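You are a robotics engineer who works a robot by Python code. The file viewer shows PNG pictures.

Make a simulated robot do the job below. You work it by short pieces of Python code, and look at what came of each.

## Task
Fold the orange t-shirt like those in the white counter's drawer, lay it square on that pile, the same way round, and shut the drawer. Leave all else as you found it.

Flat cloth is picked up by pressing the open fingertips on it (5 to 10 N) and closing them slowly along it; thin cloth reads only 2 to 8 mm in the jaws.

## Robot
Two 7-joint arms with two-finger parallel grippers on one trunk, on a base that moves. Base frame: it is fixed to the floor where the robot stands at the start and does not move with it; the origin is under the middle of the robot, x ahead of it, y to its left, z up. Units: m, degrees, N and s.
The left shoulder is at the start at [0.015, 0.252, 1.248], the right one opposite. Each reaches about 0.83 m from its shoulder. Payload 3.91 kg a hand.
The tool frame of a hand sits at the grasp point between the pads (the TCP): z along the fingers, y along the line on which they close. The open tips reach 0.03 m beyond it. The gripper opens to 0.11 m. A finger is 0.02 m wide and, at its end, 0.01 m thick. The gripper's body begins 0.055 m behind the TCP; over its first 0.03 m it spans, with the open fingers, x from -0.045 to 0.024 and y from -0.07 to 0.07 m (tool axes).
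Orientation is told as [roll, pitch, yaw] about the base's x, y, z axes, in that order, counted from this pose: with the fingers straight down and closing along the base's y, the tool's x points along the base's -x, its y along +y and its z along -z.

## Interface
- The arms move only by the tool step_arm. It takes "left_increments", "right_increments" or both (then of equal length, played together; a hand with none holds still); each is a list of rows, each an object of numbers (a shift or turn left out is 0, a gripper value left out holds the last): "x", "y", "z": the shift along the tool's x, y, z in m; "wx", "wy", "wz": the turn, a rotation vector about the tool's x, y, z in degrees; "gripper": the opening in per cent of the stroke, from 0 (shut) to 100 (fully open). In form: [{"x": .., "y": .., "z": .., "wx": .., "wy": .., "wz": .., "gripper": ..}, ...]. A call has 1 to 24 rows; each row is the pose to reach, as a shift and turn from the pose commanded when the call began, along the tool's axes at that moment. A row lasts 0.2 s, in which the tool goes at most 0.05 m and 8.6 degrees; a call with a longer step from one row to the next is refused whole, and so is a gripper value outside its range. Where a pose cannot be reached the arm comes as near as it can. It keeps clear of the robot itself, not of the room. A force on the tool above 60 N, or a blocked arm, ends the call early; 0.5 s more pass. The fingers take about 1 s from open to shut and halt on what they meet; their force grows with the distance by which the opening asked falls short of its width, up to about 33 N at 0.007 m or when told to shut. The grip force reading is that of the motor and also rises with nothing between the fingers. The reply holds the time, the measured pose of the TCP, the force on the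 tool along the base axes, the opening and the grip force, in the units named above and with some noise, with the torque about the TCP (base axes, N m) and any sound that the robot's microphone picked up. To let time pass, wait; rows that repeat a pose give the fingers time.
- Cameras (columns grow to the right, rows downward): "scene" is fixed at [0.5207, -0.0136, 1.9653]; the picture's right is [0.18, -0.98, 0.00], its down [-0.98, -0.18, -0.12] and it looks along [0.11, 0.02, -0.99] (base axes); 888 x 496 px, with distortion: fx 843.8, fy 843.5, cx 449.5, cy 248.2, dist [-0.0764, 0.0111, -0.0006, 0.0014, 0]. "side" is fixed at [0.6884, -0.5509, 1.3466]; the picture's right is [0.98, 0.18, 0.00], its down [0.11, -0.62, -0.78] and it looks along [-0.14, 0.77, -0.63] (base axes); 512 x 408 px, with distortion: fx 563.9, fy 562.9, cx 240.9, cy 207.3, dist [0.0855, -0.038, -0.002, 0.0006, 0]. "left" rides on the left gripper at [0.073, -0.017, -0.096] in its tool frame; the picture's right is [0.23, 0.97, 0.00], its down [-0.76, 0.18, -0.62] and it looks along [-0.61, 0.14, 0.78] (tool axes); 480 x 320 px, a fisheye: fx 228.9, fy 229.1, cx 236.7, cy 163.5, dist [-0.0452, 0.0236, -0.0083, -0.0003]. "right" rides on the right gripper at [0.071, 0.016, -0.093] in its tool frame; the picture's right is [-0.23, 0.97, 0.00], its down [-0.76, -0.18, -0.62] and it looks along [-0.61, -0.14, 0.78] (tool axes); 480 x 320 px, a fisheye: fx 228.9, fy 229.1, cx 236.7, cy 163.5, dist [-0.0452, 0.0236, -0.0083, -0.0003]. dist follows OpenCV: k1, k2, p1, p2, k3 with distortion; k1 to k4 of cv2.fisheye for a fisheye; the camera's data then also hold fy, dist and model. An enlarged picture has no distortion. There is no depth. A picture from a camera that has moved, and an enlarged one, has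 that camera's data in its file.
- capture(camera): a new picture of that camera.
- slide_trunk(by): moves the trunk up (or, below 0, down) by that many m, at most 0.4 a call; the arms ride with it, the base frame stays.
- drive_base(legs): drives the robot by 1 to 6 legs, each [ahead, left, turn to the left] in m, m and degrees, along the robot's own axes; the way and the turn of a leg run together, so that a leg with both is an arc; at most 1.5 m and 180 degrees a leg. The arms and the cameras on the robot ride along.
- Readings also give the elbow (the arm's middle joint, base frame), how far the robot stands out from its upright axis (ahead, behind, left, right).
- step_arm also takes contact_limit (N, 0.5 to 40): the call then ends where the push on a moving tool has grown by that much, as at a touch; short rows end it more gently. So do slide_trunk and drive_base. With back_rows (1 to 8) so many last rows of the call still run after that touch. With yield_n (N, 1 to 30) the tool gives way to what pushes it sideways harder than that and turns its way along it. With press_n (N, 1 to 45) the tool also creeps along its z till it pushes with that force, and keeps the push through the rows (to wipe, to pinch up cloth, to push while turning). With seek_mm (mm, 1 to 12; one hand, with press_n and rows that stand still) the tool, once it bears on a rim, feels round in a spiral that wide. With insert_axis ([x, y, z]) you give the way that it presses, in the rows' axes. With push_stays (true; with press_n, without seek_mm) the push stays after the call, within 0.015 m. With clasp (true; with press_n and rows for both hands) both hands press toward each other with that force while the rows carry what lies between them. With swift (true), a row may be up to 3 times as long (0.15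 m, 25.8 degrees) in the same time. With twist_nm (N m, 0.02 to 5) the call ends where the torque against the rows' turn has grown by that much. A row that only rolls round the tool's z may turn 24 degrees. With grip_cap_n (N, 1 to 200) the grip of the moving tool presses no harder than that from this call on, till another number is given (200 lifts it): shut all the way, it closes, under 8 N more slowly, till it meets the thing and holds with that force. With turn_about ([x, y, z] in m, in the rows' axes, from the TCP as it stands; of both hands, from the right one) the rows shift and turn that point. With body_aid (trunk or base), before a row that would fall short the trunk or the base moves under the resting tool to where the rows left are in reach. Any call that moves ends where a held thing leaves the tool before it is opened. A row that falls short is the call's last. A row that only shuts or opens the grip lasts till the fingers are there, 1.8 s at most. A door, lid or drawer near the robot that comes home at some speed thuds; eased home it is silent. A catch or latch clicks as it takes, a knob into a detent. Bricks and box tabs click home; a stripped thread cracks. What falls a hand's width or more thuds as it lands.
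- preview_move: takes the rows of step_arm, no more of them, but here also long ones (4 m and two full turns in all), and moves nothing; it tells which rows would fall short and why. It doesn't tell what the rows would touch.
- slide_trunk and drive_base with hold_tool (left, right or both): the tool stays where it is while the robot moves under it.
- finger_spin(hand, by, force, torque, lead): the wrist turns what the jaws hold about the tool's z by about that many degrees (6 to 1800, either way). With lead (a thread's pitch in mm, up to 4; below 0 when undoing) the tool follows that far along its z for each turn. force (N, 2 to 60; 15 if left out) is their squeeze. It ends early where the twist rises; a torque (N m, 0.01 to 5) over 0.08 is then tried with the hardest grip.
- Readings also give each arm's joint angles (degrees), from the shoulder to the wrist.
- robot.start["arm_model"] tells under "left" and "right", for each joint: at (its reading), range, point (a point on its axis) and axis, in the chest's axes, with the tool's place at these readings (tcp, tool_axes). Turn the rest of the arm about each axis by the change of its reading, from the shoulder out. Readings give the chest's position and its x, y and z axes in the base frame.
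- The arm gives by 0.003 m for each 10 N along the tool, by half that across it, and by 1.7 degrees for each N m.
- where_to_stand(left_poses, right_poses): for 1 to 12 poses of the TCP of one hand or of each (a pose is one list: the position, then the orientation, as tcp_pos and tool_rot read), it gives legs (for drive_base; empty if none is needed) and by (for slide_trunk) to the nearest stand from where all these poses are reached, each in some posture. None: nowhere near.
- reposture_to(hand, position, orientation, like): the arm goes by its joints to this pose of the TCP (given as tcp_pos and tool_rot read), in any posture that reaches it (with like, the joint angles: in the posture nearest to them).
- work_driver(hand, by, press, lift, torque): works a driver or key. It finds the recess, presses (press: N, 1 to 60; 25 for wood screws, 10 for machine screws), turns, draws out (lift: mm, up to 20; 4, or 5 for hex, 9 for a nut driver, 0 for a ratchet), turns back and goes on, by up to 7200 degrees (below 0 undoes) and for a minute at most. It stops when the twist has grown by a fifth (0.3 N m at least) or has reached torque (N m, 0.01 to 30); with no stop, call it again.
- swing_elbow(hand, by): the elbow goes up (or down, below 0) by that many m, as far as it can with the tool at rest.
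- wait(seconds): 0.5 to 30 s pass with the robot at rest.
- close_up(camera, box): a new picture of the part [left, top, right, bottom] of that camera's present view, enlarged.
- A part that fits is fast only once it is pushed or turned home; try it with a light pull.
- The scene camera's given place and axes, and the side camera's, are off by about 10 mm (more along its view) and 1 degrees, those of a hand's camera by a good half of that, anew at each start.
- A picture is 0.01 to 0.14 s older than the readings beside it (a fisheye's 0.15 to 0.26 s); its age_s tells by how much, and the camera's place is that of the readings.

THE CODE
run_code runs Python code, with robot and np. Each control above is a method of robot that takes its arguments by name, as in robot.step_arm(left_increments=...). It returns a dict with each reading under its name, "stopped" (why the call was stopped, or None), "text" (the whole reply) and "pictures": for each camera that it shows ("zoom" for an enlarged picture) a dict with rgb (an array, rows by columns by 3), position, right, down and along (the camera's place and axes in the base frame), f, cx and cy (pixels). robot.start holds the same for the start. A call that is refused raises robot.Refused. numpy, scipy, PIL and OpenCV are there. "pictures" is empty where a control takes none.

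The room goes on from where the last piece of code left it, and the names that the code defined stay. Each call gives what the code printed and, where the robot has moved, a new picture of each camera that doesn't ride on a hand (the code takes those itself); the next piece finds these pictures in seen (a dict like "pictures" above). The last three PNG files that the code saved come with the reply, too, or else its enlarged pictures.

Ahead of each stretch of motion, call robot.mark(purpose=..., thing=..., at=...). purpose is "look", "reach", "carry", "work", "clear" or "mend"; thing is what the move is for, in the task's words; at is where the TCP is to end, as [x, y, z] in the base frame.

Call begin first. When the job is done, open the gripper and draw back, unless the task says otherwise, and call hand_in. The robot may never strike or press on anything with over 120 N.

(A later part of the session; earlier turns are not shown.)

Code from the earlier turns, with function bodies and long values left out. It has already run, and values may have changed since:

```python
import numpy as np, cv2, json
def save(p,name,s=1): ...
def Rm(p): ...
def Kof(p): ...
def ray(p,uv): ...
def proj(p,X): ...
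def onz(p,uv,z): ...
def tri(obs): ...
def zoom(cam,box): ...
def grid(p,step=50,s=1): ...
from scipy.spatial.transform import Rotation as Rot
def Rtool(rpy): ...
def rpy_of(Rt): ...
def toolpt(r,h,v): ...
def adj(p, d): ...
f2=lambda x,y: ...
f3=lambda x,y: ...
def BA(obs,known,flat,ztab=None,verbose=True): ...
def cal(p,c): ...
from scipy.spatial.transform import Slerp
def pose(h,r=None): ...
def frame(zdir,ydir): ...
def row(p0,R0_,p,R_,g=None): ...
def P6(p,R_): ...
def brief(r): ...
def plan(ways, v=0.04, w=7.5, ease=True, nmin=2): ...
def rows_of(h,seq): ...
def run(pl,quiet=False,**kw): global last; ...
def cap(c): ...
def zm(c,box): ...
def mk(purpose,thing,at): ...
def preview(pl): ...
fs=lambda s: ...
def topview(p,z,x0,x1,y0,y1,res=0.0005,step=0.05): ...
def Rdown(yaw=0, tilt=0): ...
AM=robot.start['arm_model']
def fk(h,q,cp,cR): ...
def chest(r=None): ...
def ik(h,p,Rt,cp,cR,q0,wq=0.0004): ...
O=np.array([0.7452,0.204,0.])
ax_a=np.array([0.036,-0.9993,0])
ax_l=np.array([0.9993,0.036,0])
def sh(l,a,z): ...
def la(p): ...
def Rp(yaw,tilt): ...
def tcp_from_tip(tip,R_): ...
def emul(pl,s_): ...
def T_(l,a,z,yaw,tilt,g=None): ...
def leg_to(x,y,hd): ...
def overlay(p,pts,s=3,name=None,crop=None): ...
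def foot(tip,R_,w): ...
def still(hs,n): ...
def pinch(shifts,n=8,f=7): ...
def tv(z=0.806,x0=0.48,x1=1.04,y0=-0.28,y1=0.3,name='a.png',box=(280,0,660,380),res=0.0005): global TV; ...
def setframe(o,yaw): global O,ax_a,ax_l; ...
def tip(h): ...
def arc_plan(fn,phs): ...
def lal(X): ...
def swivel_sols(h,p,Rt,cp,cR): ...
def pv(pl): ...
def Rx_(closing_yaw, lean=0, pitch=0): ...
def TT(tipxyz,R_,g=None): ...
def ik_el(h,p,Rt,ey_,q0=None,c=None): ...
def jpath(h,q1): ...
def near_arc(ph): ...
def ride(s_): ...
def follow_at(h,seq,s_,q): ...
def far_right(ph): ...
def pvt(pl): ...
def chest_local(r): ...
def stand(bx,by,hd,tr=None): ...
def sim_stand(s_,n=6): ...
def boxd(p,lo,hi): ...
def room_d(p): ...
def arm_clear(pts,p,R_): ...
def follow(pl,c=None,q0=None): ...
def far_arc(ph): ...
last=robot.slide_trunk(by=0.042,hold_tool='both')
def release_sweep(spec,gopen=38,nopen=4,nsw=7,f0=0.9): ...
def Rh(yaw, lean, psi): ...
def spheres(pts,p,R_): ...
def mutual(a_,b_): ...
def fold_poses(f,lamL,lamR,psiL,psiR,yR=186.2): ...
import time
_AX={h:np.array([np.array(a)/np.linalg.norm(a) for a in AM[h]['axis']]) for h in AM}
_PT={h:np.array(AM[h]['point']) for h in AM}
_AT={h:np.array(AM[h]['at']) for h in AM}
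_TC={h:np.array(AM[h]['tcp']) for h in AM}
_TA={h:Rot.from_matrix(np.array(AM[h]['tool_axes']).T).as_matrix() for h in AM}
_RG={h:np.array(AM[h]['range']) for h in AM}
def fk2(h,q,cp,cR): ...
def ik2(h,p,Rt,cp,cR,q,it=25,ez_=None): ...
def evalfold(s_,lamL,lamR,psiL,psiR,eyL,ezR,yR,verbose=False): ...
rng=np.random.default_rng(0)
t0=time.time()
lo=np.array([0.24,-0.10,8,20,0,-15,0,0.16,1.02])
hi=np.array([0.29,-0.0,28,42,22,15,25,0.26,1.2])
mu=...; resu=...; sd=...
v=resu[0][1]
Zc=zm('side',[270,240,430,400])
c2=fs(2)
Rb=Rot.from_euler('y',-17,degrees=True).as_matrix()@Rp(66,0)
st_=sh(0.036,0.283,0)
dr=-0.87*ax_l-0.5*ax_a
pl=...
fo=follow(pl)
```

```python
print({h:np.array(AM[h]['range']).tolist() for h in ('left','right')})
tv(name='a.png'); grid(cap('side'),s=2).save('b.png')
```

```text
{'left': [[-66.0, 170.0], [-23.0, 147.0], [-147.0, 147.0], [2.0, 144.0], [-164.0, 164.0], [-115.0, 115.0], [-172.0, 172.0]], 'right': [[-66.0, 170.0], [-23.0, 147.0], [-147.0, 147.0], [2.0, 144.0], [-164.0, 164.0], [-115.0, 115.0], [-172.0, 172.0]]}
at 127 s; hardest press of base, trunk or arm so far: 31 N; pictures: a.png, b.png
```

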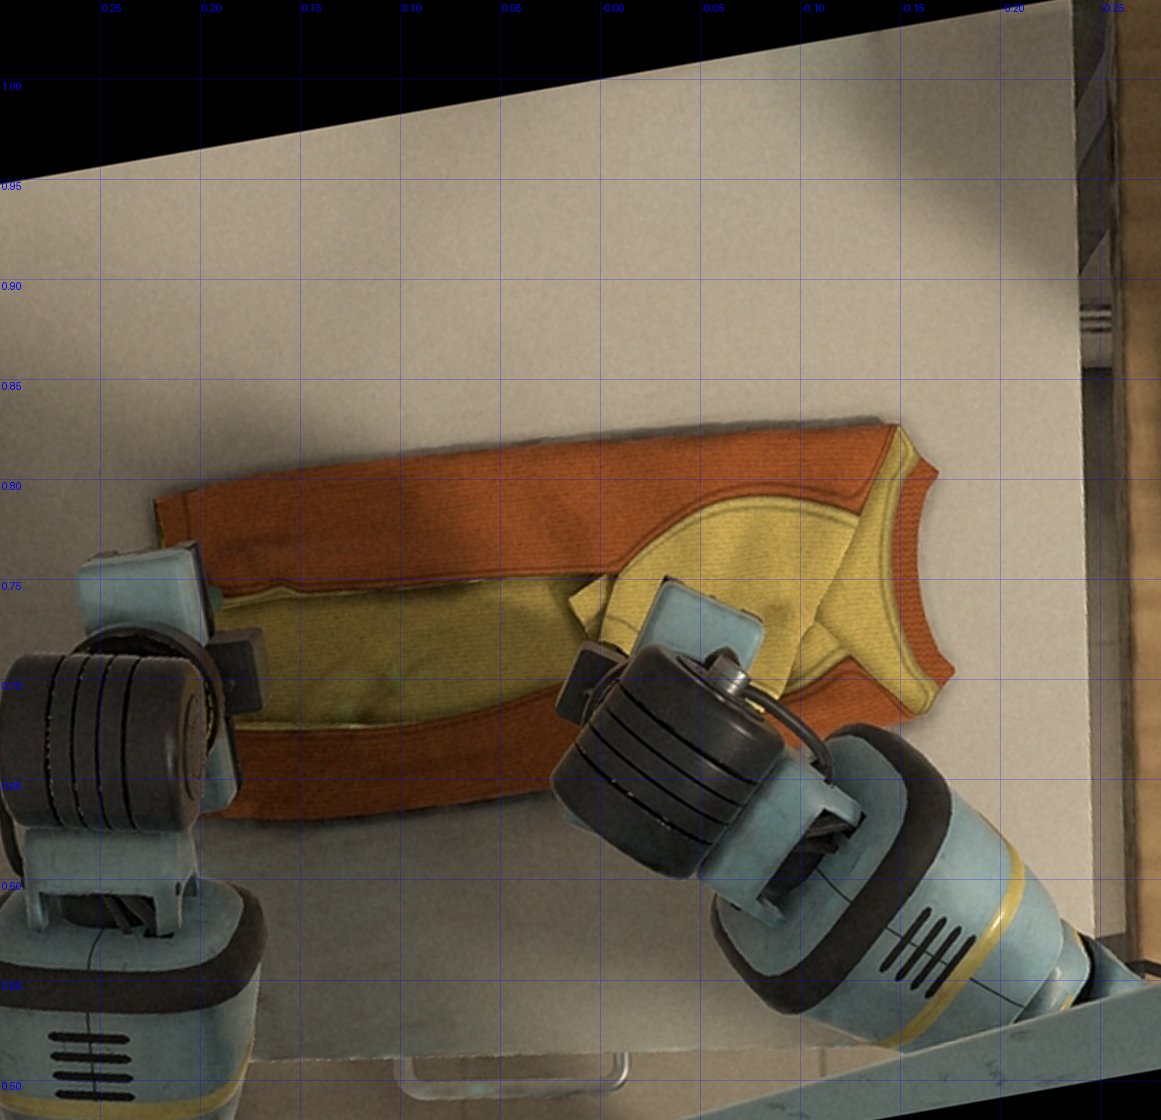

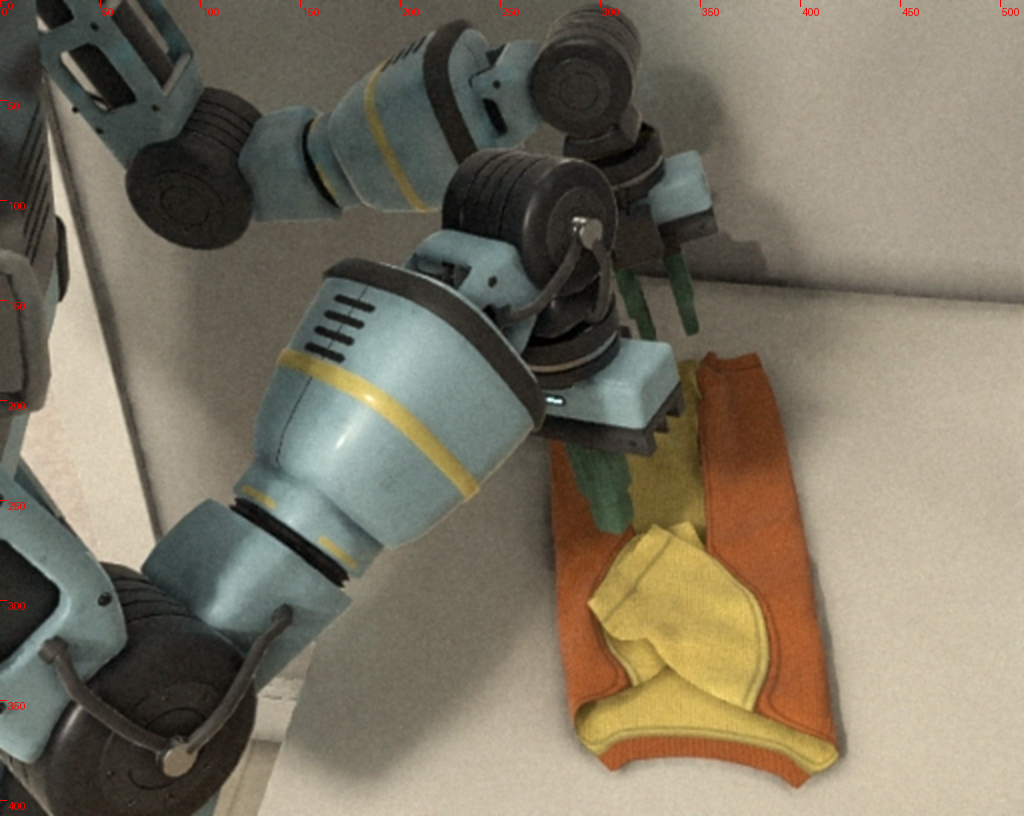

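```python
print(O,ax_l,ax_a)
cur=tuple(last['robot x, y, heading'])
for s_ in (cur,(0.29,-0.077,22.6)):
    for prm in ((38,22,-12,0,0.23,1.15,186.2),):
        sc,q0=evalfold(s_,*prm,verbose=True); print(s_,sc,np.round(q0))
```

```text
[0.712 0.213 0.   ] [0.9942 0.108  0.    ] [ 0.108  -0.9942  0.    ]
[[  14  111  -70    0  -23   30  -56 -100   11    0   40   39   73]
 [  11  121  -84    0  -13   58  -60  -88    0   10   40   61  127]
 [   2  121  -92    0    0   80  -59  -81    0   23   41  108  173]
 [  -8  114  -92    0   13   96  -56  -77    0   15   41  124  158]
 [ -14  103  -84    0   22  103  -53  -74    0    9   42  124  104]
 [ -13   93  -72    0   23  100  -48  -71    0   10   43   65   62]]
(0.293, -0.0888, 18.5) -109.0515056206918 [[  11.   14.  -31.  111.   -1.  -70.   23.]
 [  82.  -23. -127.   30.   84.  -55. -100.]]
[[ 12 108 -70   0 -12  46 -60 -91   0  11  40  39  73]
 [  8 117 -84   0  -2  67 -67 -84   0  21  40  61 127]
 [ -1 117 -91   0  11  87 -69 -80   0  22  41 107 130]
 [-10 110 -90   0  25 102 -68 -78   0  13  41 114 107]
 [-16  99 -83   0  36 108 -64 -78   0   7  42 114  76]
 [-16  88 -70   0  37 104 -58 -77   0   7  43  65  34]]
(0.29, -0.077, 22.6) 27.970421602006233 [[  15.   12.  -36.  108.   -1.  -70.   23.]
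 [  82.  -12. -115.   46.   68.  -60.  -91.]]
at 127 s; hardest press of base, trunk or arm so far: 31 N; pictures: none, as the robot has not moved
```

```python
print(last['left_elbow'],last['right_elbow'])
S1=(0.29,-0.077,22.6); c1=stand(*S1)
print(leg_to(*S1), ride(S1))
for h in ('left','right'):
    q=np.array(last[h+'_joint angles']); p,R_,pts=fk(h,q,*c1); print(h,p.round(3),pts[3].round(3),arm_clear(pts,p,R_))
def fp(f,lL=-0.055,lR=0.061,lamL=38,lamR=22,psiL=-12,psiR=0,a0=0.042,a1=0.325,H=0.105,z1=0.836):
    c=(1-np.cos(np.pi*f))/2; s=max(np.sin(np.pi*f),0); a_=a0+(a1-a0)*c; z_=0.808+H*s**0.8+(z1-0.808)*f
    return TT(sh(lL,a_,z_),Rh(6.2,lamL,psiL*f),0),TT(sh(lR,a_,z_),Rh(186.2,lamR,psiR*f),0)
HL=TT(sh(-0.055,0.025,0.85),Rh(6.2,38,0),36); HR=TT(sh(0.061,0.025,0.85),Rh(186.2,22,0),36)
qL,e,pl_=ik2('left',HL[0],HL[1],*c1,[15,12,-36,108,-1,-70,23],60,(1,0.23)); print(qL.round(),e,pl_[3].round(3),arm_clear(pl_,HL[0],HL[1]))
qR,e,pr_=ik2('right',HR[0],HR[1],*c1,[82,-12,-116,46,68,-60,-91],60,(2,1.16)); print(qR.round(),e,pr_[3].round(3),arm_clear(pr_,HR[0],HR[1]), mutual(spheres(pl_,*HL[:2]),spheres(pr_,*HR[:2])))
def jp2(h,q0,q1,c,other):
    for f in np.linspace(0,1,9):
        p,R_,pts=fk(h,q0+(q1-q0)*f,*c); print((p+0.03*R_[:,2]).round(3),pts[3].round(3),arm_clear(pts,p,R_),round(mutual(spheres(pts,p,R_),other)[0],3))
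q0L=np.array(last['left_joint angles']); q0R=np.array(last['right_joint angles'])
p,R_,pts=fk('right',q0R,*c1); jp2('left',q0L,qL,c1,spheres(pts,p,R_)); print()
jp2('right',q0R,qR,c1,spheres(pl_,*HL[:2]))
```

```text
[0.348, 0.2011, 0.9512] [0.4819, -0.2721, 0.942]
[0.0013, 0.0121, 4.1] {'left': array([0.6837, 0.2305, 0.8796]), 'right': array([0.6755, 0.0126, 0.8789])}
left [0.684 0.23  0.88 ] [0.325 0.216 0.951] (np.float64(0.023), 'wall#10')
right [0.675 0.012 0.879] [ 0.492 -0.246  0.942] (np.float64(0.083), 'counter#4')
[ 16.  11. -31. 113.   2. -77.  19.] 2.1142825757749395e-05 [0.238 0.23  0.93 ] (np.float64(0.049), 'wall#4')
[  83.  -12. -107.   47.   64.  -67.  -93.] 0.00010756804320043166 [ 0.634 -0.098  1.16 ] (np.float64(0.083), 'wall#12') (np.float64(0.04006511332565206), 14, 9)
[0.695 0.23  0.852] [0.325 0.216 0.951] (np.float64(0.023), 'wall#10') 0.114
[0.692 0.228 0.85 ] [0.314 0.218 0.947] (np.float64(0.031), 'wall#10') 0.111
[0.689 0.225 0.849] [0.304 0.22  0.944] (np.float64(0.043), 'wall#10') 0.105
[0.685 0.221 0.848] [0.293 0.222 0.941] (np.float64(0.057), 'wall#10') 0.099
[0.681 0.215 0.847] [0.282 0.223 0.938] (np.float64(0.056), 'wall#4') 0.087
[0.677 0.209 0.847] [0.271 0.225 0.935] (np.float64(0.054), 'wall#4') 0.075
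[0.672 0.201 0.848] [0.26  0.227 0.933] (np.float64(0.052), 'wall#4') 0.063
[0.666 0.192 0.849] [0.249 0.228 0.932] (np.float64(0.051), 'wall#4') 0.053
[0.66  0.182 0.85 ] [0.238 0.23  0.93 ] (np.float64(0.049), 'wall#4') 0.044

[0.684 0.013 0.85 ] [ 0.492 -0.246  0.942] (np.float64(0.083), 'counter#4') 0.044
[0.665 0.082 0.851] [ 0.519 -0.221  0.958] (np.float64(0.096), 'counter#4') -0.0
[0.644 0.134 0.848] [ 0.545 -0.197  0.979] (np.float64(0.106), 'counter#11') -0.027
[0.628 0.168 0.84 ] [ 0.568 -0.176  1.003] (np.float64(0.099), 'counter#11') -0.039
[0.624 0.188 0.829] [ 0.587 -0.156  1.031] (np.float64(0.09), 'counter#11') -0.055
[0.636 0.197 0.819] [ 0.604 -0.138  1.06 ] (np.float64(0.083), 'counter#11') -0.047
[0.666 0.198 0.815] [ 0.617 -0.122  1.092] (np.float64(0.082), 'counter#11') -0.047
[0.714 0.197 0.824] [ 0.627 -0.109  1.126] (np.float64(0.081), 'wall#12') -0.012
[0.775 0.195 0.85 ] [ 0.634 -0.098  1.16 ] (np.float64(0.083), 'wall#12') 0.04
at 127 s; hardest press of base, trunk or arm so far: 31 N; pictures: none, as the robot has not moved
```

```python
qs=sim_stand(S1)
c0=chest()
# right: intermediate pose in the new stand, derived backwards from the hover posture
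def back(h,q,A,B,c,n=12):
    sl=Slerp([0,1],Rot.from_matrix([A[1],B[1]]))
    for f in np.linspace(0,1,n)[1:]:
        q,e,pts=ik2(h,A[0]+(B[0]-A[0])*f,sl(f).as_matrix(),*c,q)
    return q,pts
for yawI,aI,zI in ((186.2,0.24,0.89),(160,0.24,0.89),(140,0.24,0.89)):
    IR=TT(sh(0.04,aI,zI),Rh(yawI,18,0),0)
    qI,pts=back('right',qR,HR,IR,c1); print('yaw',yawI,qI.round(),pts[3].round(3))
    p,R_,ptsL=fk('left',qs['left'],*c1); jp2('right',q0R,qI,c1,spheres(ptsL,p,R_))
```

```text
left [[94.522, -93.154, 0.347, 0.201, 0.955, 0.0], [92.594, -92.562, 0.346, 0.2, 0.958, 0.0]]
right [[108.6, -109.534, 0.485, -0.272, 0.938, 0.0], [110.514, -110.007, 0.487, -0.272, 0.937, 0.0]]
yaw 186.2 [  93.   29. -110.  102.   61.  -71.  -81.] [ 0.721 -0.315  1.214]
[0.684 0.013 0.85 ] [ 0.492 -0.246  0.942] (np.float64(0.083), 'counter#4') 0.077
[0.691 0.06  0.879] [ 0.537 -0.246  0.961] (np.float64(0.099), 'counter#4') 0.05
[0.69  0.091 0.897] [ 0.579 -0.247  0.986] (np.float64(0.124), 'counter#4') 0.032
[0.688 0.106 0.903] [ 0.617 -0.251  1.016] (np.float64(0.09), 'machine#4') 0.019
[0.691 0.105 0.901] [ 0.65  -0.258  1.051] (np.float64(0.059), 'machine#4') 0.009
[0.703 0.09  0.895] [ 0.678 -0.268  1.089] (np.float64(0.032), 'machine#4') 0.014
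[0.722 0.062 0.888] [ 0.699 -0.28   1.13 ] (np.float64(0.014), 'machine#4') 0.031
[0.748 0.024 0.886] [ 0.713 -0.296  1.172] (np.float64(0.026), 'machine#4') 0.059
[ 0.778 -0.021  0.89 ] [ 0.721 -0.315  1.214] (np.float64(0.058), 'machine#4') 0.101
yaw 160 [  90.   30. -106.  102.   59.  -73.  -57.] [ 0.719 -0.32   1.2  ]
[0.684 0.013 0.85 ] [ 0.492 -0.246  0.942] (np.float64(0.083), 'counter#4') 0.077
[0.692 0.055 0.876] [ 0.536 -0.247  0.96 ] (np.float64(0.098), 'counter#4') 0.051
[0.693 0.084 0.893] [ 0.577 -0.25   0.983] (np.float64(0.121), 'counter#4') 0.035
[0.694 0.097 0.9  ] [ 0.614 -0.255  1.012] (np.float64(0.091), 'machine#4') 0.03
[0.698 0.096 0.899] [ 0.646 -0.263  1.045] (np.float64(0.059), 'machine#4') 0.027
[0.709 0.082 0.894] [ 0.673 -0.273  1.081] (np.float64(0.032), 'machine#4') 0.032
[0.727 0.056 0.889] [ 0.695 -0.286  1.12 ] (np.float64(0.01), 'machine#4') 0.047
[0.751 0.021 0.887] [ 0.71  -0.302  1.16 ] (np.float64(0.015), 'machine#4') 0.074
[ 0.778 -0.021  0.89 ] [ 0.719 -0.32   1.2  ] (np.float64(0.044), 'machine#4') 0.115
yaw 140 [  87.   30. -103.  102.   58.  -75.  -38.] [ 0.716 -0.324  1.189]
[0.684 0.013 0.85 ] [ 0.492 -0.246  0.942] (np.float64(0.083), 'counter#4') 0.077
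[0.693 0.052 0.875] [ 0.535 -0.248  0.959] (np.float64(0.097), 'counter#4') 0.053
[0.696 0.078 0.89 ] [ 0.575 -0.252  0.981] (np.float64(0.119), 'counter#4') 0.039
[0.698 0.09  0.897] [ 0.611 -0.258  1.009] (np.float64(0.092), 'machine#4') 0.032
[0.703 0.089 0.897] [ 0.643 -0.266  1.04 ] (np.float64(0.06), 'machine#4') 0.035
[0.714 0.076 0.893] [ 0.67  -0.277  1.075] (np.float64(0.032), 'machine#4') 0.048
[0.731 0.052 0.889] [ 0.691 -0.29   1.112] (np.float64(0.008), 'machine#4') 0.063
[0.753 0.018 0.887] [ 0.707 -0.306  1.15 ] (np.float64(0.008), 'machine#4') 0.09
[ 0.778 -0.021  0.89 ] [ 0.716 -0.324  1.189] (np.float64(0.033), 'machine#4') 0.127
at 127 s; hardest press of base, trunk or arm so far: 31 N; pictures: none, as the robot has not moved
```

```python
S=cap('scene')
def boxpts(lo,hi,c): return [(np.array([x,y,z]),c) for x in (lo[0],hi[0]) for y in (lo[1],hi[1]) for z in (lo[2],hi[2])]
overlay(S,boxpts([0.745,-0.5,0.85],[0.89,-0.33,1.1],(255,0,0))+boxpts([0.72,-0.5,0.76],[0.92,-0.335,0.85],(0,0,255)),s=1.6 if False else 2,name='a.png')
Z=zm('scene',(600,0,888,300)); grid(Z,s=1).save('b.png')
grid(cap('right'),s=2).save('c.png')
```

```text
at 127 s; hardest press of base, trunk or arm so far: 31 N; pictures: a.png, b.png, c.png
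```

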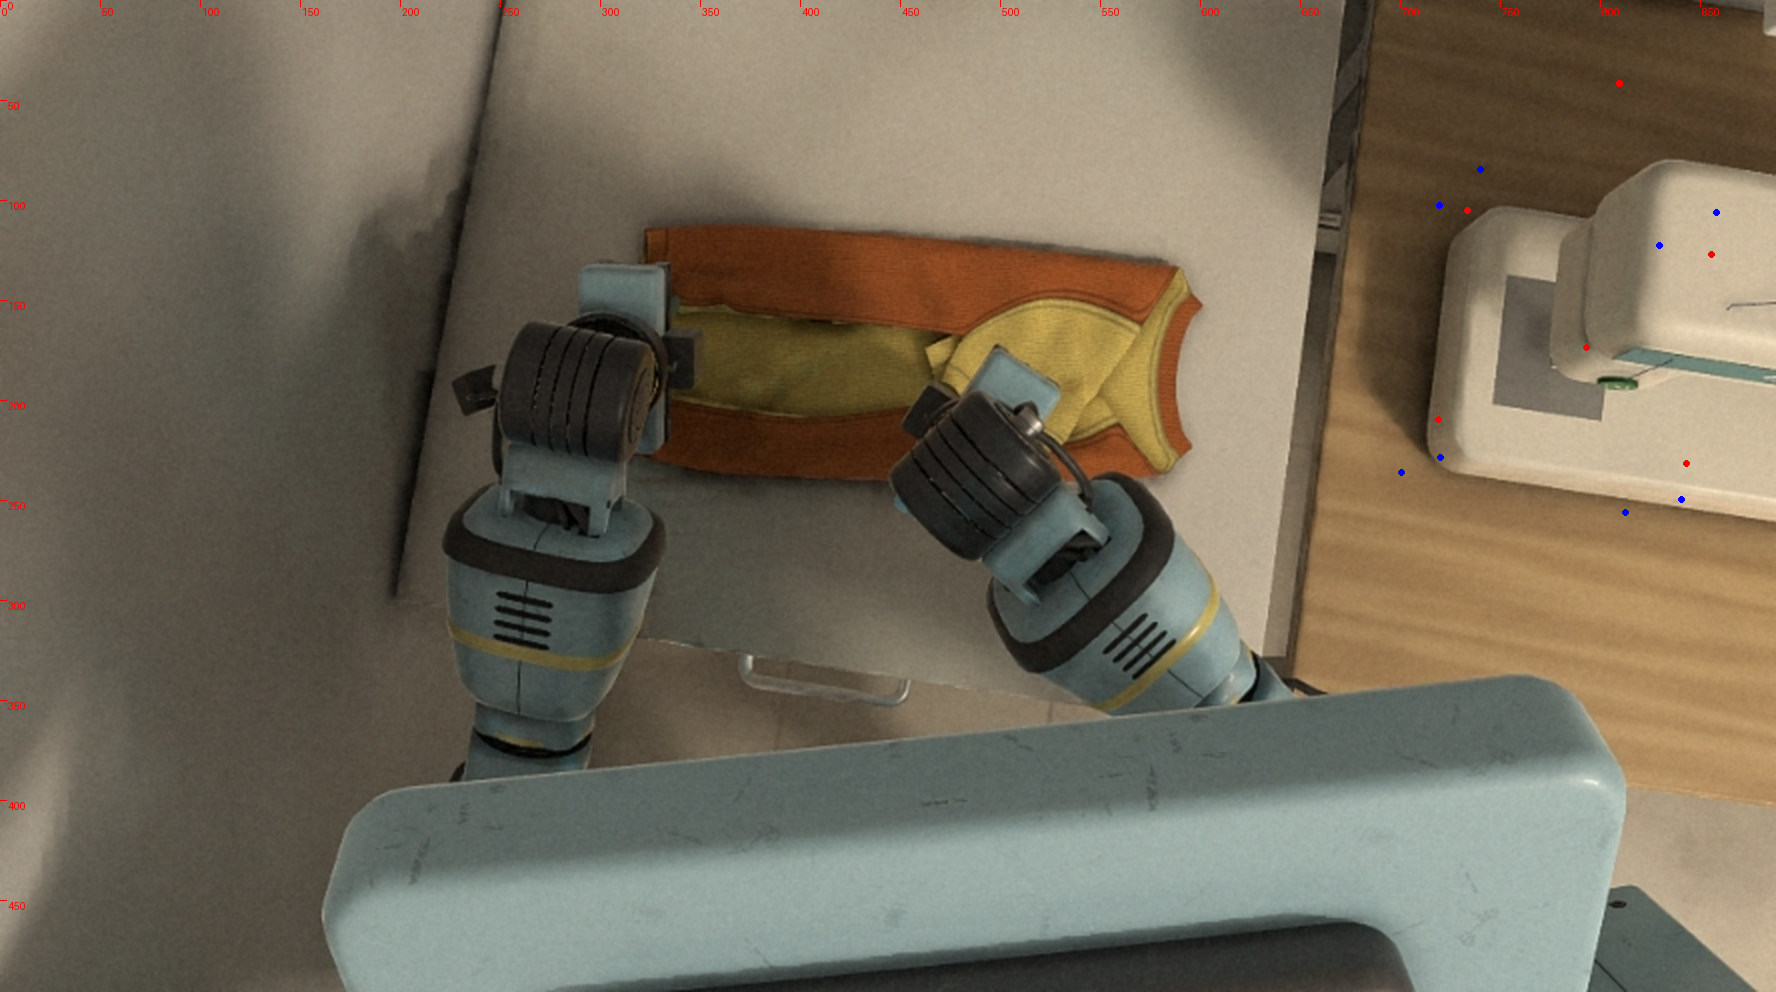

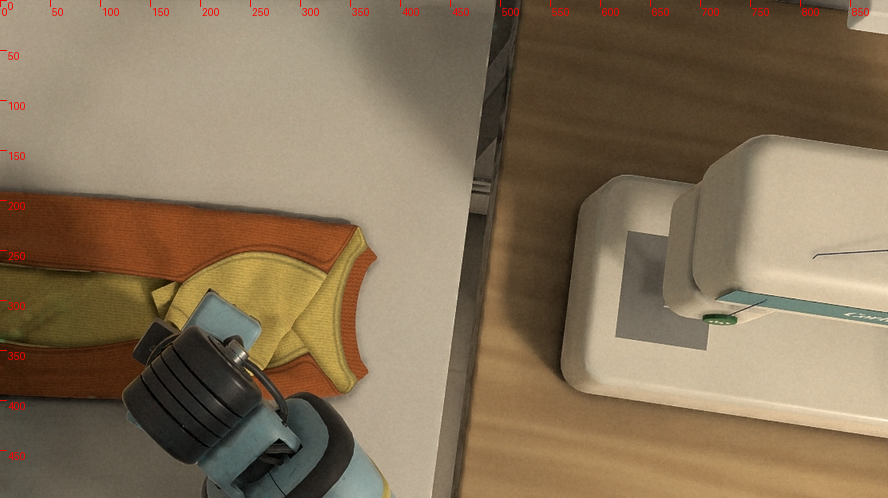

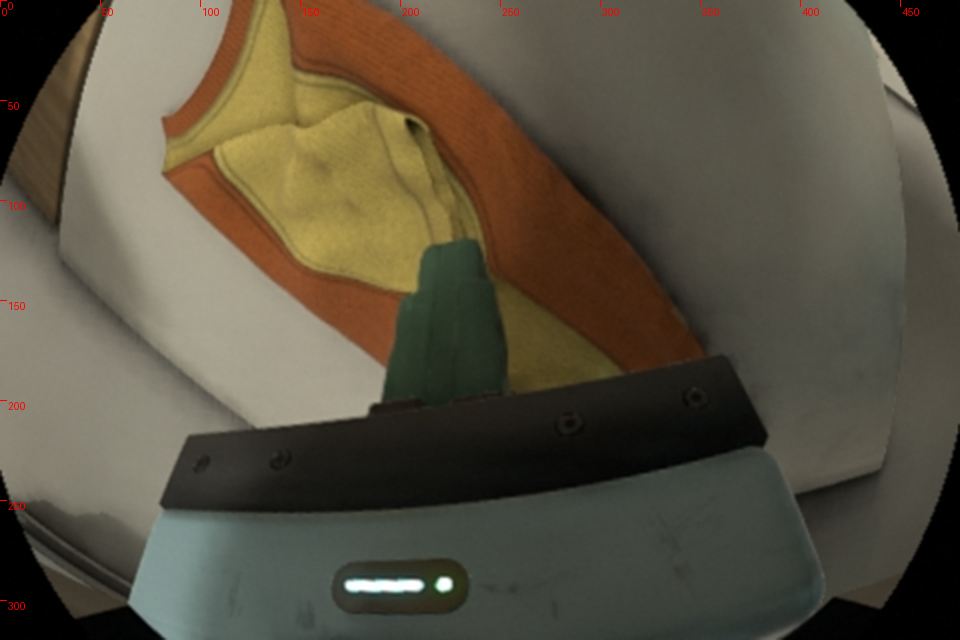

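```python
import itertools
# left: by rows from where it is (held during the turn) to a withdrawn hover
HLw=TT(sh(-0.055,0.025,0.812)-Rh(6.2,38,0)[:,2]*0.07,Rh(6.2,38,0),36)
plL=plan({'left':[HLw]}); o=follow(plL,c1,{'left':qs['left']}); print(o['ok'],o['left'][-1,7:10].round(3))
qLw=o['left'][-1,:7]; p,R_,pts=fk('left',qLw,*c1); spLw=spheres(pts,p,R_)
p,R_,pts=fk('left',qs['left'],*c1); spL0=spheres(pts,p,R_)
res=[]
for lI,aI,zI,yawI,lam in itertools.product((0.06,0.1),(0.06,0.1,0.15,0.2),(0.89,0.92),(186.2,150),(22,)):
    IR=TT(sh(lI,aI,zI),Rh(yawI,lam,0),0); qI,pts=back('right',qR,HR,IR,c1,6)
    m=[]
    for f in np.linspace(0,1,9):
        p,R_,pts=fk('right',q0R+(qI-q0R)*f,*c1); sp=spheres(pts,p,R_); m.append([(p+0.03*R_[:,2])[2],arm_clear(pts,p,R_)[0],mutual(sp,spLw)[0],mutual(sp,spL0)[0]])
    res.append((lI,aI,zI,yawI,*np.min(m,0).round(3),qI.round().tolist()))
for r in res: print(r)
```

```text
left q6 -92..-77 q4 94..123 q2 min -23 elbow y 0.026..0.195 z min 0.933 clear (np.float64(0.061), 'wall#10') at row 0 err 0.0000 end q [ -2. -23.  -7. 123. -11. -77. -23.]
True [0.221 0.026 0.949]
(0.06, 0.06, 0.89, 186.2, np.float64(0.85), np.float64(0.083), np.float64(-0.025), np.float64(-0.056), [89.0, -2.0, -106.0, 65.0, 64.0, -72.0, -87.0])
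(0.06, 0.06, 0.89, 150, np.float64(0.85), np.float64(0.083), np.float64(-0.024), np.float64(-0.055), [87.0, -2.0, -102.0, 65.0, 61.0, -74.0, -53.0])
(0.06, 0.06, 0.92, 186.2, np.float64(0.85), np.float64(0.083), np.float64(-0.015), np.float64(-0.066), [92.0, -1.0, -104.0, 68.0, 66.0, -74.0, -87.0])
(0.06, 0.06, 0.92, 150, np.float64(0.85), np.float64(0.083), np.float64(-0.016), np.float64(-0.054), [89.0, -1.0, -100.0, 68.0, 63.0, -77.0, -52.0])
(0.06, 0.1, 0.89, 186.2, np.float64(0.85), np.float64(0.083), np.float64(-0.011), np.float64(-0.059), [90.0, 5.0, -107.0, 75.0, 63.0, -72.0, -84.0])
(0.06, 0.1, 0.89, 150, np.float64(0.85), np.float64(0.083), np.float64(-0.011), np.float64(-0.04), [87.0, 6.0, -103.0, 75.0, 59.0, -74.0, -50.0])
(0.06, 0.1, 0.92, 186.2, np.float64(0.85), np.float64(0.083), np.float64(0.0), np.float64(-0.061), [93.0, 6.0, -105.0, 78.0, 65.0, -74.0, -84.0])
(0.06, 0.1, 0.92, 150, np.float64(0.85), np.float64(0.083), np.float64(-0.003), np.float64(-0.035), [90.0, 7.0, -101.0, 78.0, 61.0, -77.0, -50.0])
(0.06, 0.15, 0.89, 186.2, np.float64(0.85), np.float64(0.072), np.float64(0.009), np.float64(-0.04), [92.0, 14.0, -108.0, 86.0, 61.0, -71.0, -82.0])
(0.06, 0.15, 0.89, 150, np.float64(0.85), np.float64(0.064), np.float64(0.006), np.float64(-0.013), [88.0, 15.0, -104.0, 86.0, 58.0, -75.0, -47.0])
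(0.06, 0.15, 0.92, 186.2, np.float64(0.85), np.float64(0.069), np.float64(0.016), np.float64(-0.033), [94.0, 15.0, -107.0, 88.0, 63.0, -74.0, -82.0])
(0.06, 0.15, 0.92, 150, np.float64(0.85), np.float64(0.063), np.float64(0.014), np.float64(-0.006), [91.0, 16.0, -102.0, 88.0, 60.0, -77.0, -48.0])
(0.06, 0.2, 0.89, 186.2, np.float64(0.85), np.float64(0.039), np.float64(0.022), np.float64(-0.012), [93.0, 22.0, -110.0, 94.0, 59.0, -70.0, -80.0])
(0.06, 0.2, 0.89, 150, np.float64(0.85), np.float64(0.031), np.float64(0.022), np.float64(0.015), [89.0, 23.0, -105.0, 94.0, 56.0, -74.0, -46.0])
(0.06, 0.2, 0.92, 186.2, np.float64(0.85), np.float64(0.038), np.float64(0.027), np.float64(-0.005), [96.0, 23.0, -108.0, 97.0, 61.0, -73.0, -81.0])
(0.06, 0.2, 0.92, 150, np.float64(0.85), np.float64(0.031), np.float64(0.027), np.float64(0.017), [92.0, 24.0, -103.0, 97.0, 59.0, -76.0, -47.0])
(0.1, 0.06, 0.89, 186.2, np.float64(0.844), np.float64(0.083), np.float64(-0.015), np.float64(-0.066), [88.0, -4.0, -105.0, 54.0, 67.0, -69.0, -96.0])
(0.1, 0.06, 0.89, 150, np.float64(0.846), np.float64(0.083), np.float64(-0.017), np.float64(-0.062), [86.0, -4.0, -101.0, 54.0, 63.0, -70.0, -61.0])
(0.1, 0.06, 0.92, 186.2, np.float64(0.85), np.float64(0.083), np.float64(-0.01), np.float64(-0.056), [91.0, -3.0, -103.0, 57.0, 68.0, -71.0, -96.0])
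(0.1, 0.06, 0.92, 150, np.float64(0.85), np.float64(0.083), np.float64(-0.013), np.float64(-0.052), [89.0, -3.0, -100.0, 57.0, 65.0, -73.0, -61.0])
(0.1, 0.1, 0.89, 186.2, np.float64(0.85), np.float64(0.083), np.float64(-0.003), np.float64(-0.044), [90.0, 4.0, -106.0, 65.0, 65.0, -69.0, -92.0])
(0.1, 0.1, 0.89, 150, np.float64(0.85), np.float64(0.083), np.float64(-0.006), np.float64(-0.036), [87.0, 4.0, -102.0, 65.0, 62.0, -71.0, -57.0])
(0.1, 0.1, 0.92, 186.2, np.float64(0.85), np.float64(0.083), np.float64(0.003), np.float64(-0.05), [92.0, 5.0, -104.0, 68.0, 67.0, -72.0, -92.0])
(0.1, 0.1, 0.92, 150, np.float64(0.85), np.float64(0.083), np.float64(-0.0), np.float64(-0.029), [90.0, 5.0, -100.0, 68.0, 63.0, -74.0, -57.0])
(0.1, 0.15, 0.89, 186.2, np.float64(0.85), np.float64(0.076), np.float64(0.013), np.float64(-0.031), [91.0, 13.0, -107.0, 77.0, 63.0, -69.0, -89.0])
(0.1, 0.15, 0.89, 150, np.float64(0.85), np.float64(0.07), np.float64(0.01), np.float64(-0.008), [88.0, 13.0, -103.0, 77.0, 60.0, -71.0, -55.0])
(0.1, 0.15, 0.92, 186.2, np.float64(0.85), np.float64(0.073), np.float64(0.017), np.float64(-0.029), [94.0, 14.0, -106.0, 79.0, 65.0, -71.0, -90.0])
(0.1, 0.15, 0.92, 150, np.float64(0.85), np.float64(0.068), np.float64(0.016), np.float64(-0.007), [91.0, 14.0, -101.0, 79.0, 62.0, -74.0, -55.0])
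(0.1, 0.2, 0.89, 186.2, np.float64(0.85), np.float64(0.042), np.float64(0.024), np.float64(-0.01), [92.0, 21.0, -109.0, 86.0, 61.0, -68.0, -88.0])
(0.1, 0.2, 0.89, 150, np.float64(0.85), np.float64(0.035), np.float64(0.024), np.float64(0.013), [89.0, 22.0, -104.0, 86.0, 59.0, -71.0, -54.0])
(0.1, 0.2, 0.92, 186.2, np.float64(0.85), np.float64(0.04), np.float64(0.028), np.float64(-0.005), [95.0, 22.0, -107.0, 88.0, 64.0, -70.0, -88.0])
(0.1, 0.2, 0.92, 150, np.float64(0.85), np.float64(0.034), np.float64(0.028), np.float64(0.013), [92.0, 23.0, -102.0, 88.0, 61.0, -73.0, -54.0])
at 127 s; hardest press of base, trunk or arm so far: 31 N; pictures: none, as the robot has not moved
```

```python
HLw=TT(sh(-0.055,0.025,0.812)-Rh(6.2,38,0)[:,2]*0.06,Rh(6.2,38,0),36)
qLw,e,pts=ik2('left',HLw[0],HLw[1],*c1,qL,60,(1,0.225)); spLw=spheres(pts,*HLw[:2]); print(qLw.round(),pts[3].round(3),arm_clear(pts,*HLw[:2]))
pr0,Rr0,ptsr=fk('right',q0R,*c1)
jp2('left',qs['left'],qLw,c1,spheres(ptsr,pr0,Rr0))
def line(h,q,A,B,c,other,n=9,show=True):
    sl=Slerp([0,1],Rot.from_matrix([A[1],B[1]])); rec=[]
    for f in np.linspace(0,1,n)[1:]:
        p=A[0]+(B[0]-A[0])*f; R_=sl(f).as_matrix(); q,e,pts=ik2(h,p,R_,*c,q); rec.append(np.r_[q,pts[3]*1e3,e*1e3,arm_clear(pts,p,R_)[0]*1e3,mutual(spheres(pts,p,R_),other)[0]*1e3])
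    if show: print(np.array(rec)[1::2].round().astype(int))
    return q,pts
for aI in (0.14,0.10):
    IR=TT(sh(0.07,aI,0.875),Rh(186.2,22,0),36)
    q,pts=line('right',q0R,(pr0,Rr0),IR,c1,spLw)
    for z in np.linspace(pts[3][2],1.18,5)[1:]:
        q,e,pts=ik2('right',IR[0],IR[1],*c1,q,60,(2,z)); print('  swing',q.round(),pts[3].round(3),arm_clear(pts,*IR[:2]),round(mutual(spheres(pts,*IR[:2]),spLw)[0],3))
    q,pts=line('right',q,IR,HR,c1,spLw)
```

```text
[ 10.  12. -30. 121.   0. -79.  18.] [0.205 0.225 0.927] (np.float64(0.053), 'wall#4')
[0.719 0.189 0.852] [0.346 0.2   0.958] (np.float64(0.061), 'wall#10') 0.077
[0.709 0.193 0.849] [0.329 0.204 0.951] (np.float64(0.063), 'wall#10') 0.078
[0.698 0.195 0.847] [0.312 0.207 0.945] (np.float64(0.069), 'wall#10') 0.079
[0.687 0.196 0.846] [0.295 0.21  0.939] (np.float64(0.07), 'wall#4') 0.078
[0.675 0.195 0.847] [0.277 0.213 0.935] (np.float64(0.066), 'wall#4') 0.069
[0.663 0.193 0.848] [0.259 0.216 0.931] (np.float64(0.063), 'wall#4') 0.062
[0.65  0.189 0.851] [0.241 0.219 0.929] (np.float64(0.06), 'wall#4') 0.056
[0.637 0.184 0.854] [0.223 0.222 0.927] (np.float64(0.056), 'wall#4') 0.051
[0.623 0.178 0.859] [0.205 0.225 0.927] (np.float64(0.053), 'wall#4') 0.049
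[[  35    4  -44  100    5 -107  -33  544 -246  964    0  102   67]
 [  44    7  -51   93   13 -104  -56  587 -243  992    0  119   83]
 [  52    9  -58   87   20  -98  -80  621 -237 1023    0   95   97]
 [  60    9  -64   80   27  -92 -107  646 -227 1055    0   82  121]]
  swing [  67.   12.  -75.   80.   36.  -88. -100.] [ 0.669 -0.233  1.086] (np.float64(0.064), 'machine#4') 0.121
  swing [ 74.  13. -85.  80.  44. -83. -94.] [ 0.685 -0.232  1.118] (np.float64(0.056), 'machine#4') 0.121
  swing [ 81.  13. -95.  80.  51. -78. -89.] [ 0.697 -0.228  1.149] (np.float64(0.063), 'machine#4') 0.121
  swing [  87.   12. -104.   80.   58.  -72.  -85.] [ 0.703 -0.219  1.18 ] (np.float64(0.083), 'machine#4') 0.121
[[  86    7 -104   74   58  -72  -86  692 -190 1173    0  106  107]
 [  85    1 -104   66   59  -71  -88  678 -162 1167    0  127   91]
 [  83   -5 -103   58   60  -70  -91  659 -132 1160    0  112   78]
 [  82  -12 -103   47   61  -69  -94  633 -100 1153    0   83   69]]
[[  35    3  -44   98    4 -107  -33  544 -237  966    0  104   59]
 [  45    4  -52   90   12 -103  -55  586 -225  997    0  119   74]
 [  54    4  -58   81   20  -97  -80  618 -208 1031    0  116   87]
 [  62    2  -65   71   27  -90 -107  638 -187 1065    0  118  105]]
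  swing [  69.    5.  -76.   71.   37.  -86. -100.] [ 0.659 -0.192  1.094] (np.float64(0.103), 'machine#4') 0.105
  swing [ 75.   6. -86.  71.  45. -82. -95.] [ 0.674 -0.191  1.122] (np.float64(0.097), 'machine#4') 0.105
  swing [ 81.   6. -96.  71.  53. -77. -91.] [ 0.684 -0.187  1.151] (np.float64(0.104), 'machine#4') 0.105
  swing [  87.    5. -105.   71.   61.  -71.  -87.] [ 0.689 -0.179  1.18 ] (np.float64(0.12), 'machine#4') 0.105
[[  86    1 -105   66   61  -71  -88  679 -160 1174    0  134   94]
 [  85   -3 -105   61   61  -70  -89  667 -140 1168    0  120   85]
 [  84   -7 -105   54   61  -69  -91  652 -120 1162    0  102   76]
 [  82  -12 -104   47   62  -68  -94  633  -99 1156    0   83   69]]
at 127 s; hardest press of base, trunk or arm so far: 31 N; pictures: none, as the robot has not moved
```

```python
mk('reach','orange t-shirt (hem corners)',HL[0])
last=robot.drive_base(legs=[leg_to(0.289,-0.077,22.6)],hold_tool='left'); brief(last)
c1=chest()
qLw,e,pts=ik2('left',HLw[0],HLw[1],*c1,qLw,60,(1,0.225)); print(qLw.round(),pts[3].round(3))
jpath('left',qLw)
if not last['stopped']:
    last=robot.reposture_to(hand='left',position=[float(v) for v in HLw[0]],orientation=[float(v) for v in rpy_of(HLw[1])],like=[float(v) for v in qLw]); brief(last)
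    IR=TT(sh(0.07,0.10,0.875),Rh(186.2,22,0),36)
    pl=plan({'right':[IR],'left':[(*pose('left'),36)]},v=0.04,w=8)
    o=follow(pl); print(o['ok'],len(pl['right']),pv(pl))
```

```text
t=128.8 stopped=None
 left: p=[0.7089, 0.1888, 0.8801] rot=[21.1, -3.9, -83.8] F=[-0.1, 0.1, 0.1] w=0.022 gf=0.1 q=[32.0, -1.5, -22.8, 92.1, 8.7, -92.4, -80.5] el=[0.3469, 0.2022, 0.9599]
 right: p=[0.675, 0.0116, 0.8786] rot=[-15.6, -6.9, 70.7] F=[-0.5, 0.2, -0.2] w=0.0 gf=25.5 q=[25.2, 0.5, -37.4, 105.7, -3.8, -108.8, -11.7] el=[0.491, -0.2458, 0.9421]
 base=[0.2855, -0.0757, 22.7] out=[0.53, 0.28, 0.31, 0.32] chest=[0.2731, -0.0806, 1.2571] trunk=[-0.507, 0.007]
 hardest press of base, trunk or arm so far: 31 N | stops so far: 3
[ 10.  12. -30. 121.   0. -79.  18.] [0.205 0.225 0.927]
[[0.72  0.188 0.853 0.347 0.201 0.96 ]
 [0.706 0.193 0.849 0.325 0.206 0.95 ]
 [0.692 0.195 0.847 0.301 0.21  0.942]
 [0.676 0.194 0.847 0.278 0.214 0.935]
 [0.659 0.191 0.849 0.254 0.218 0.93 ]
 [0.642 0.186 0.853 0.23  0.221 0.928]
 [0.623 0.178 0.859 0.205 0.225 0.927]]
t=131.6 stopped=None
 left: p=[0.6046, 0.176, 0.8837] rot=[0.0, -38.1, 6.1] F=[0.3, 0.0, 0.2] w=0.022 gf=0.1 q=[10.1, 12.0, -30.1, 121.1, 0.3, -79.4, 17.6] el=[0.205, 0.2229, 0.9261]
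 right: p=[0.6747, 0.0119, 0.8786] rot=[-15.6, -6.9, 70.7] F=[-0.2, 0.2, -0.2] w=0.0 gf=26.1 q=[25.2, 0.5, -37.4, 105.7, -3.8, -108.8, -11.7] el=[0.491, -0.2458, 0.9421]
 base=[0.2855, -0.0756, 22.7] out=[0.43, 0.28, 0.38, 0.32] chest=[0.2729, -0.0801, 1.2571] trunk=[-0.507, 0.007]
 hardest press of base, trunk or arm so far: 31 N | stops so far: 3
right q6 -109..-90 q4 71..105 q2 min 1 elbow y -0.245..-0.186 z min 0.944 clear (np.float64(0.084), 'counter#4') at row 0 err 0.0000 end q [  61.    2.  -63.   71.   25.  -90. -108.]
left q6 -79..-79 q4 121..121 q2 min 12 elbow y 0.223..0.223 z min 0.926 clear (np.float64(0.055), 'wall#4') at row 0 err 0.0000 end q [ 10.  12. -30. 121.   0. -79.  18.]
True 16 ok
at 132 s; hardest press of base, trunk or arm so far: 31 N; pictures: scene, side
```

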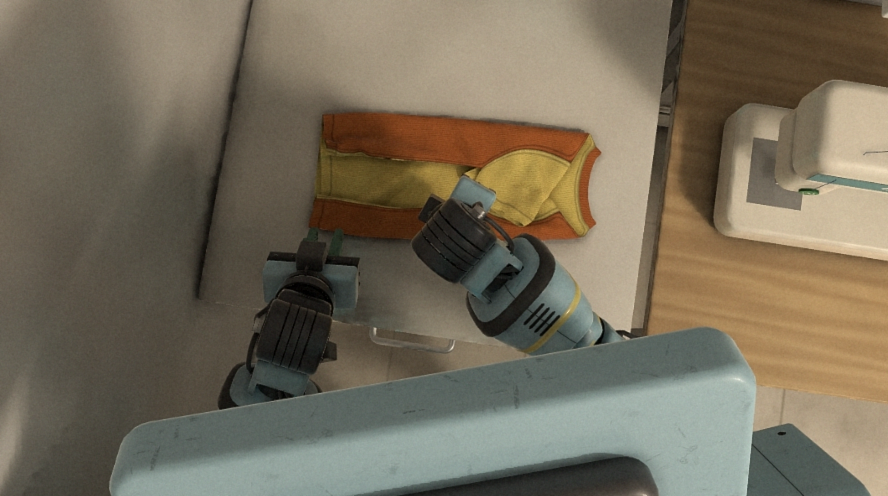

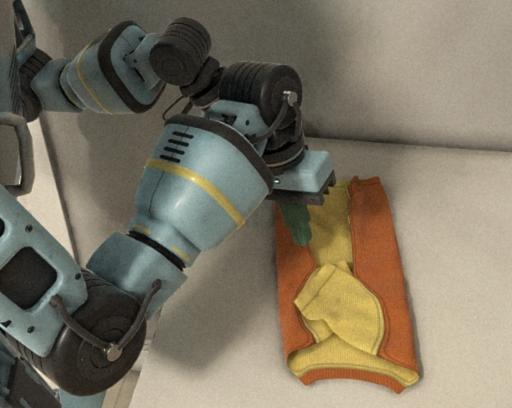

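```python
tv(z=0.807,x0=0.6,x1=0.84,y0=0.05,y1=0.29,name='a.png',box=(290,90,450,260),res=0.00025)
L=cap('left'); 
overlay(L,[(sh(l,a_,0.807),(0,0,255)) for l in (-0.08,-0.055,0,0.061,0.08) for a_ in (0,0.05)],s=3,name='b.png')
Zs=zm('side',(290,150,410,240)); overlay(Zs,[(sh(l,a_,0.807),(0,0,255)) for l in (-0.08,-0.055,0,0.061,0.08) for a_ in (0,0.05)],s=2,name='c.png')
```

```text
at 132 s; hardest press of base, trunk or arm so far: 31 N; pictures: a.png, b.png, c.png
```

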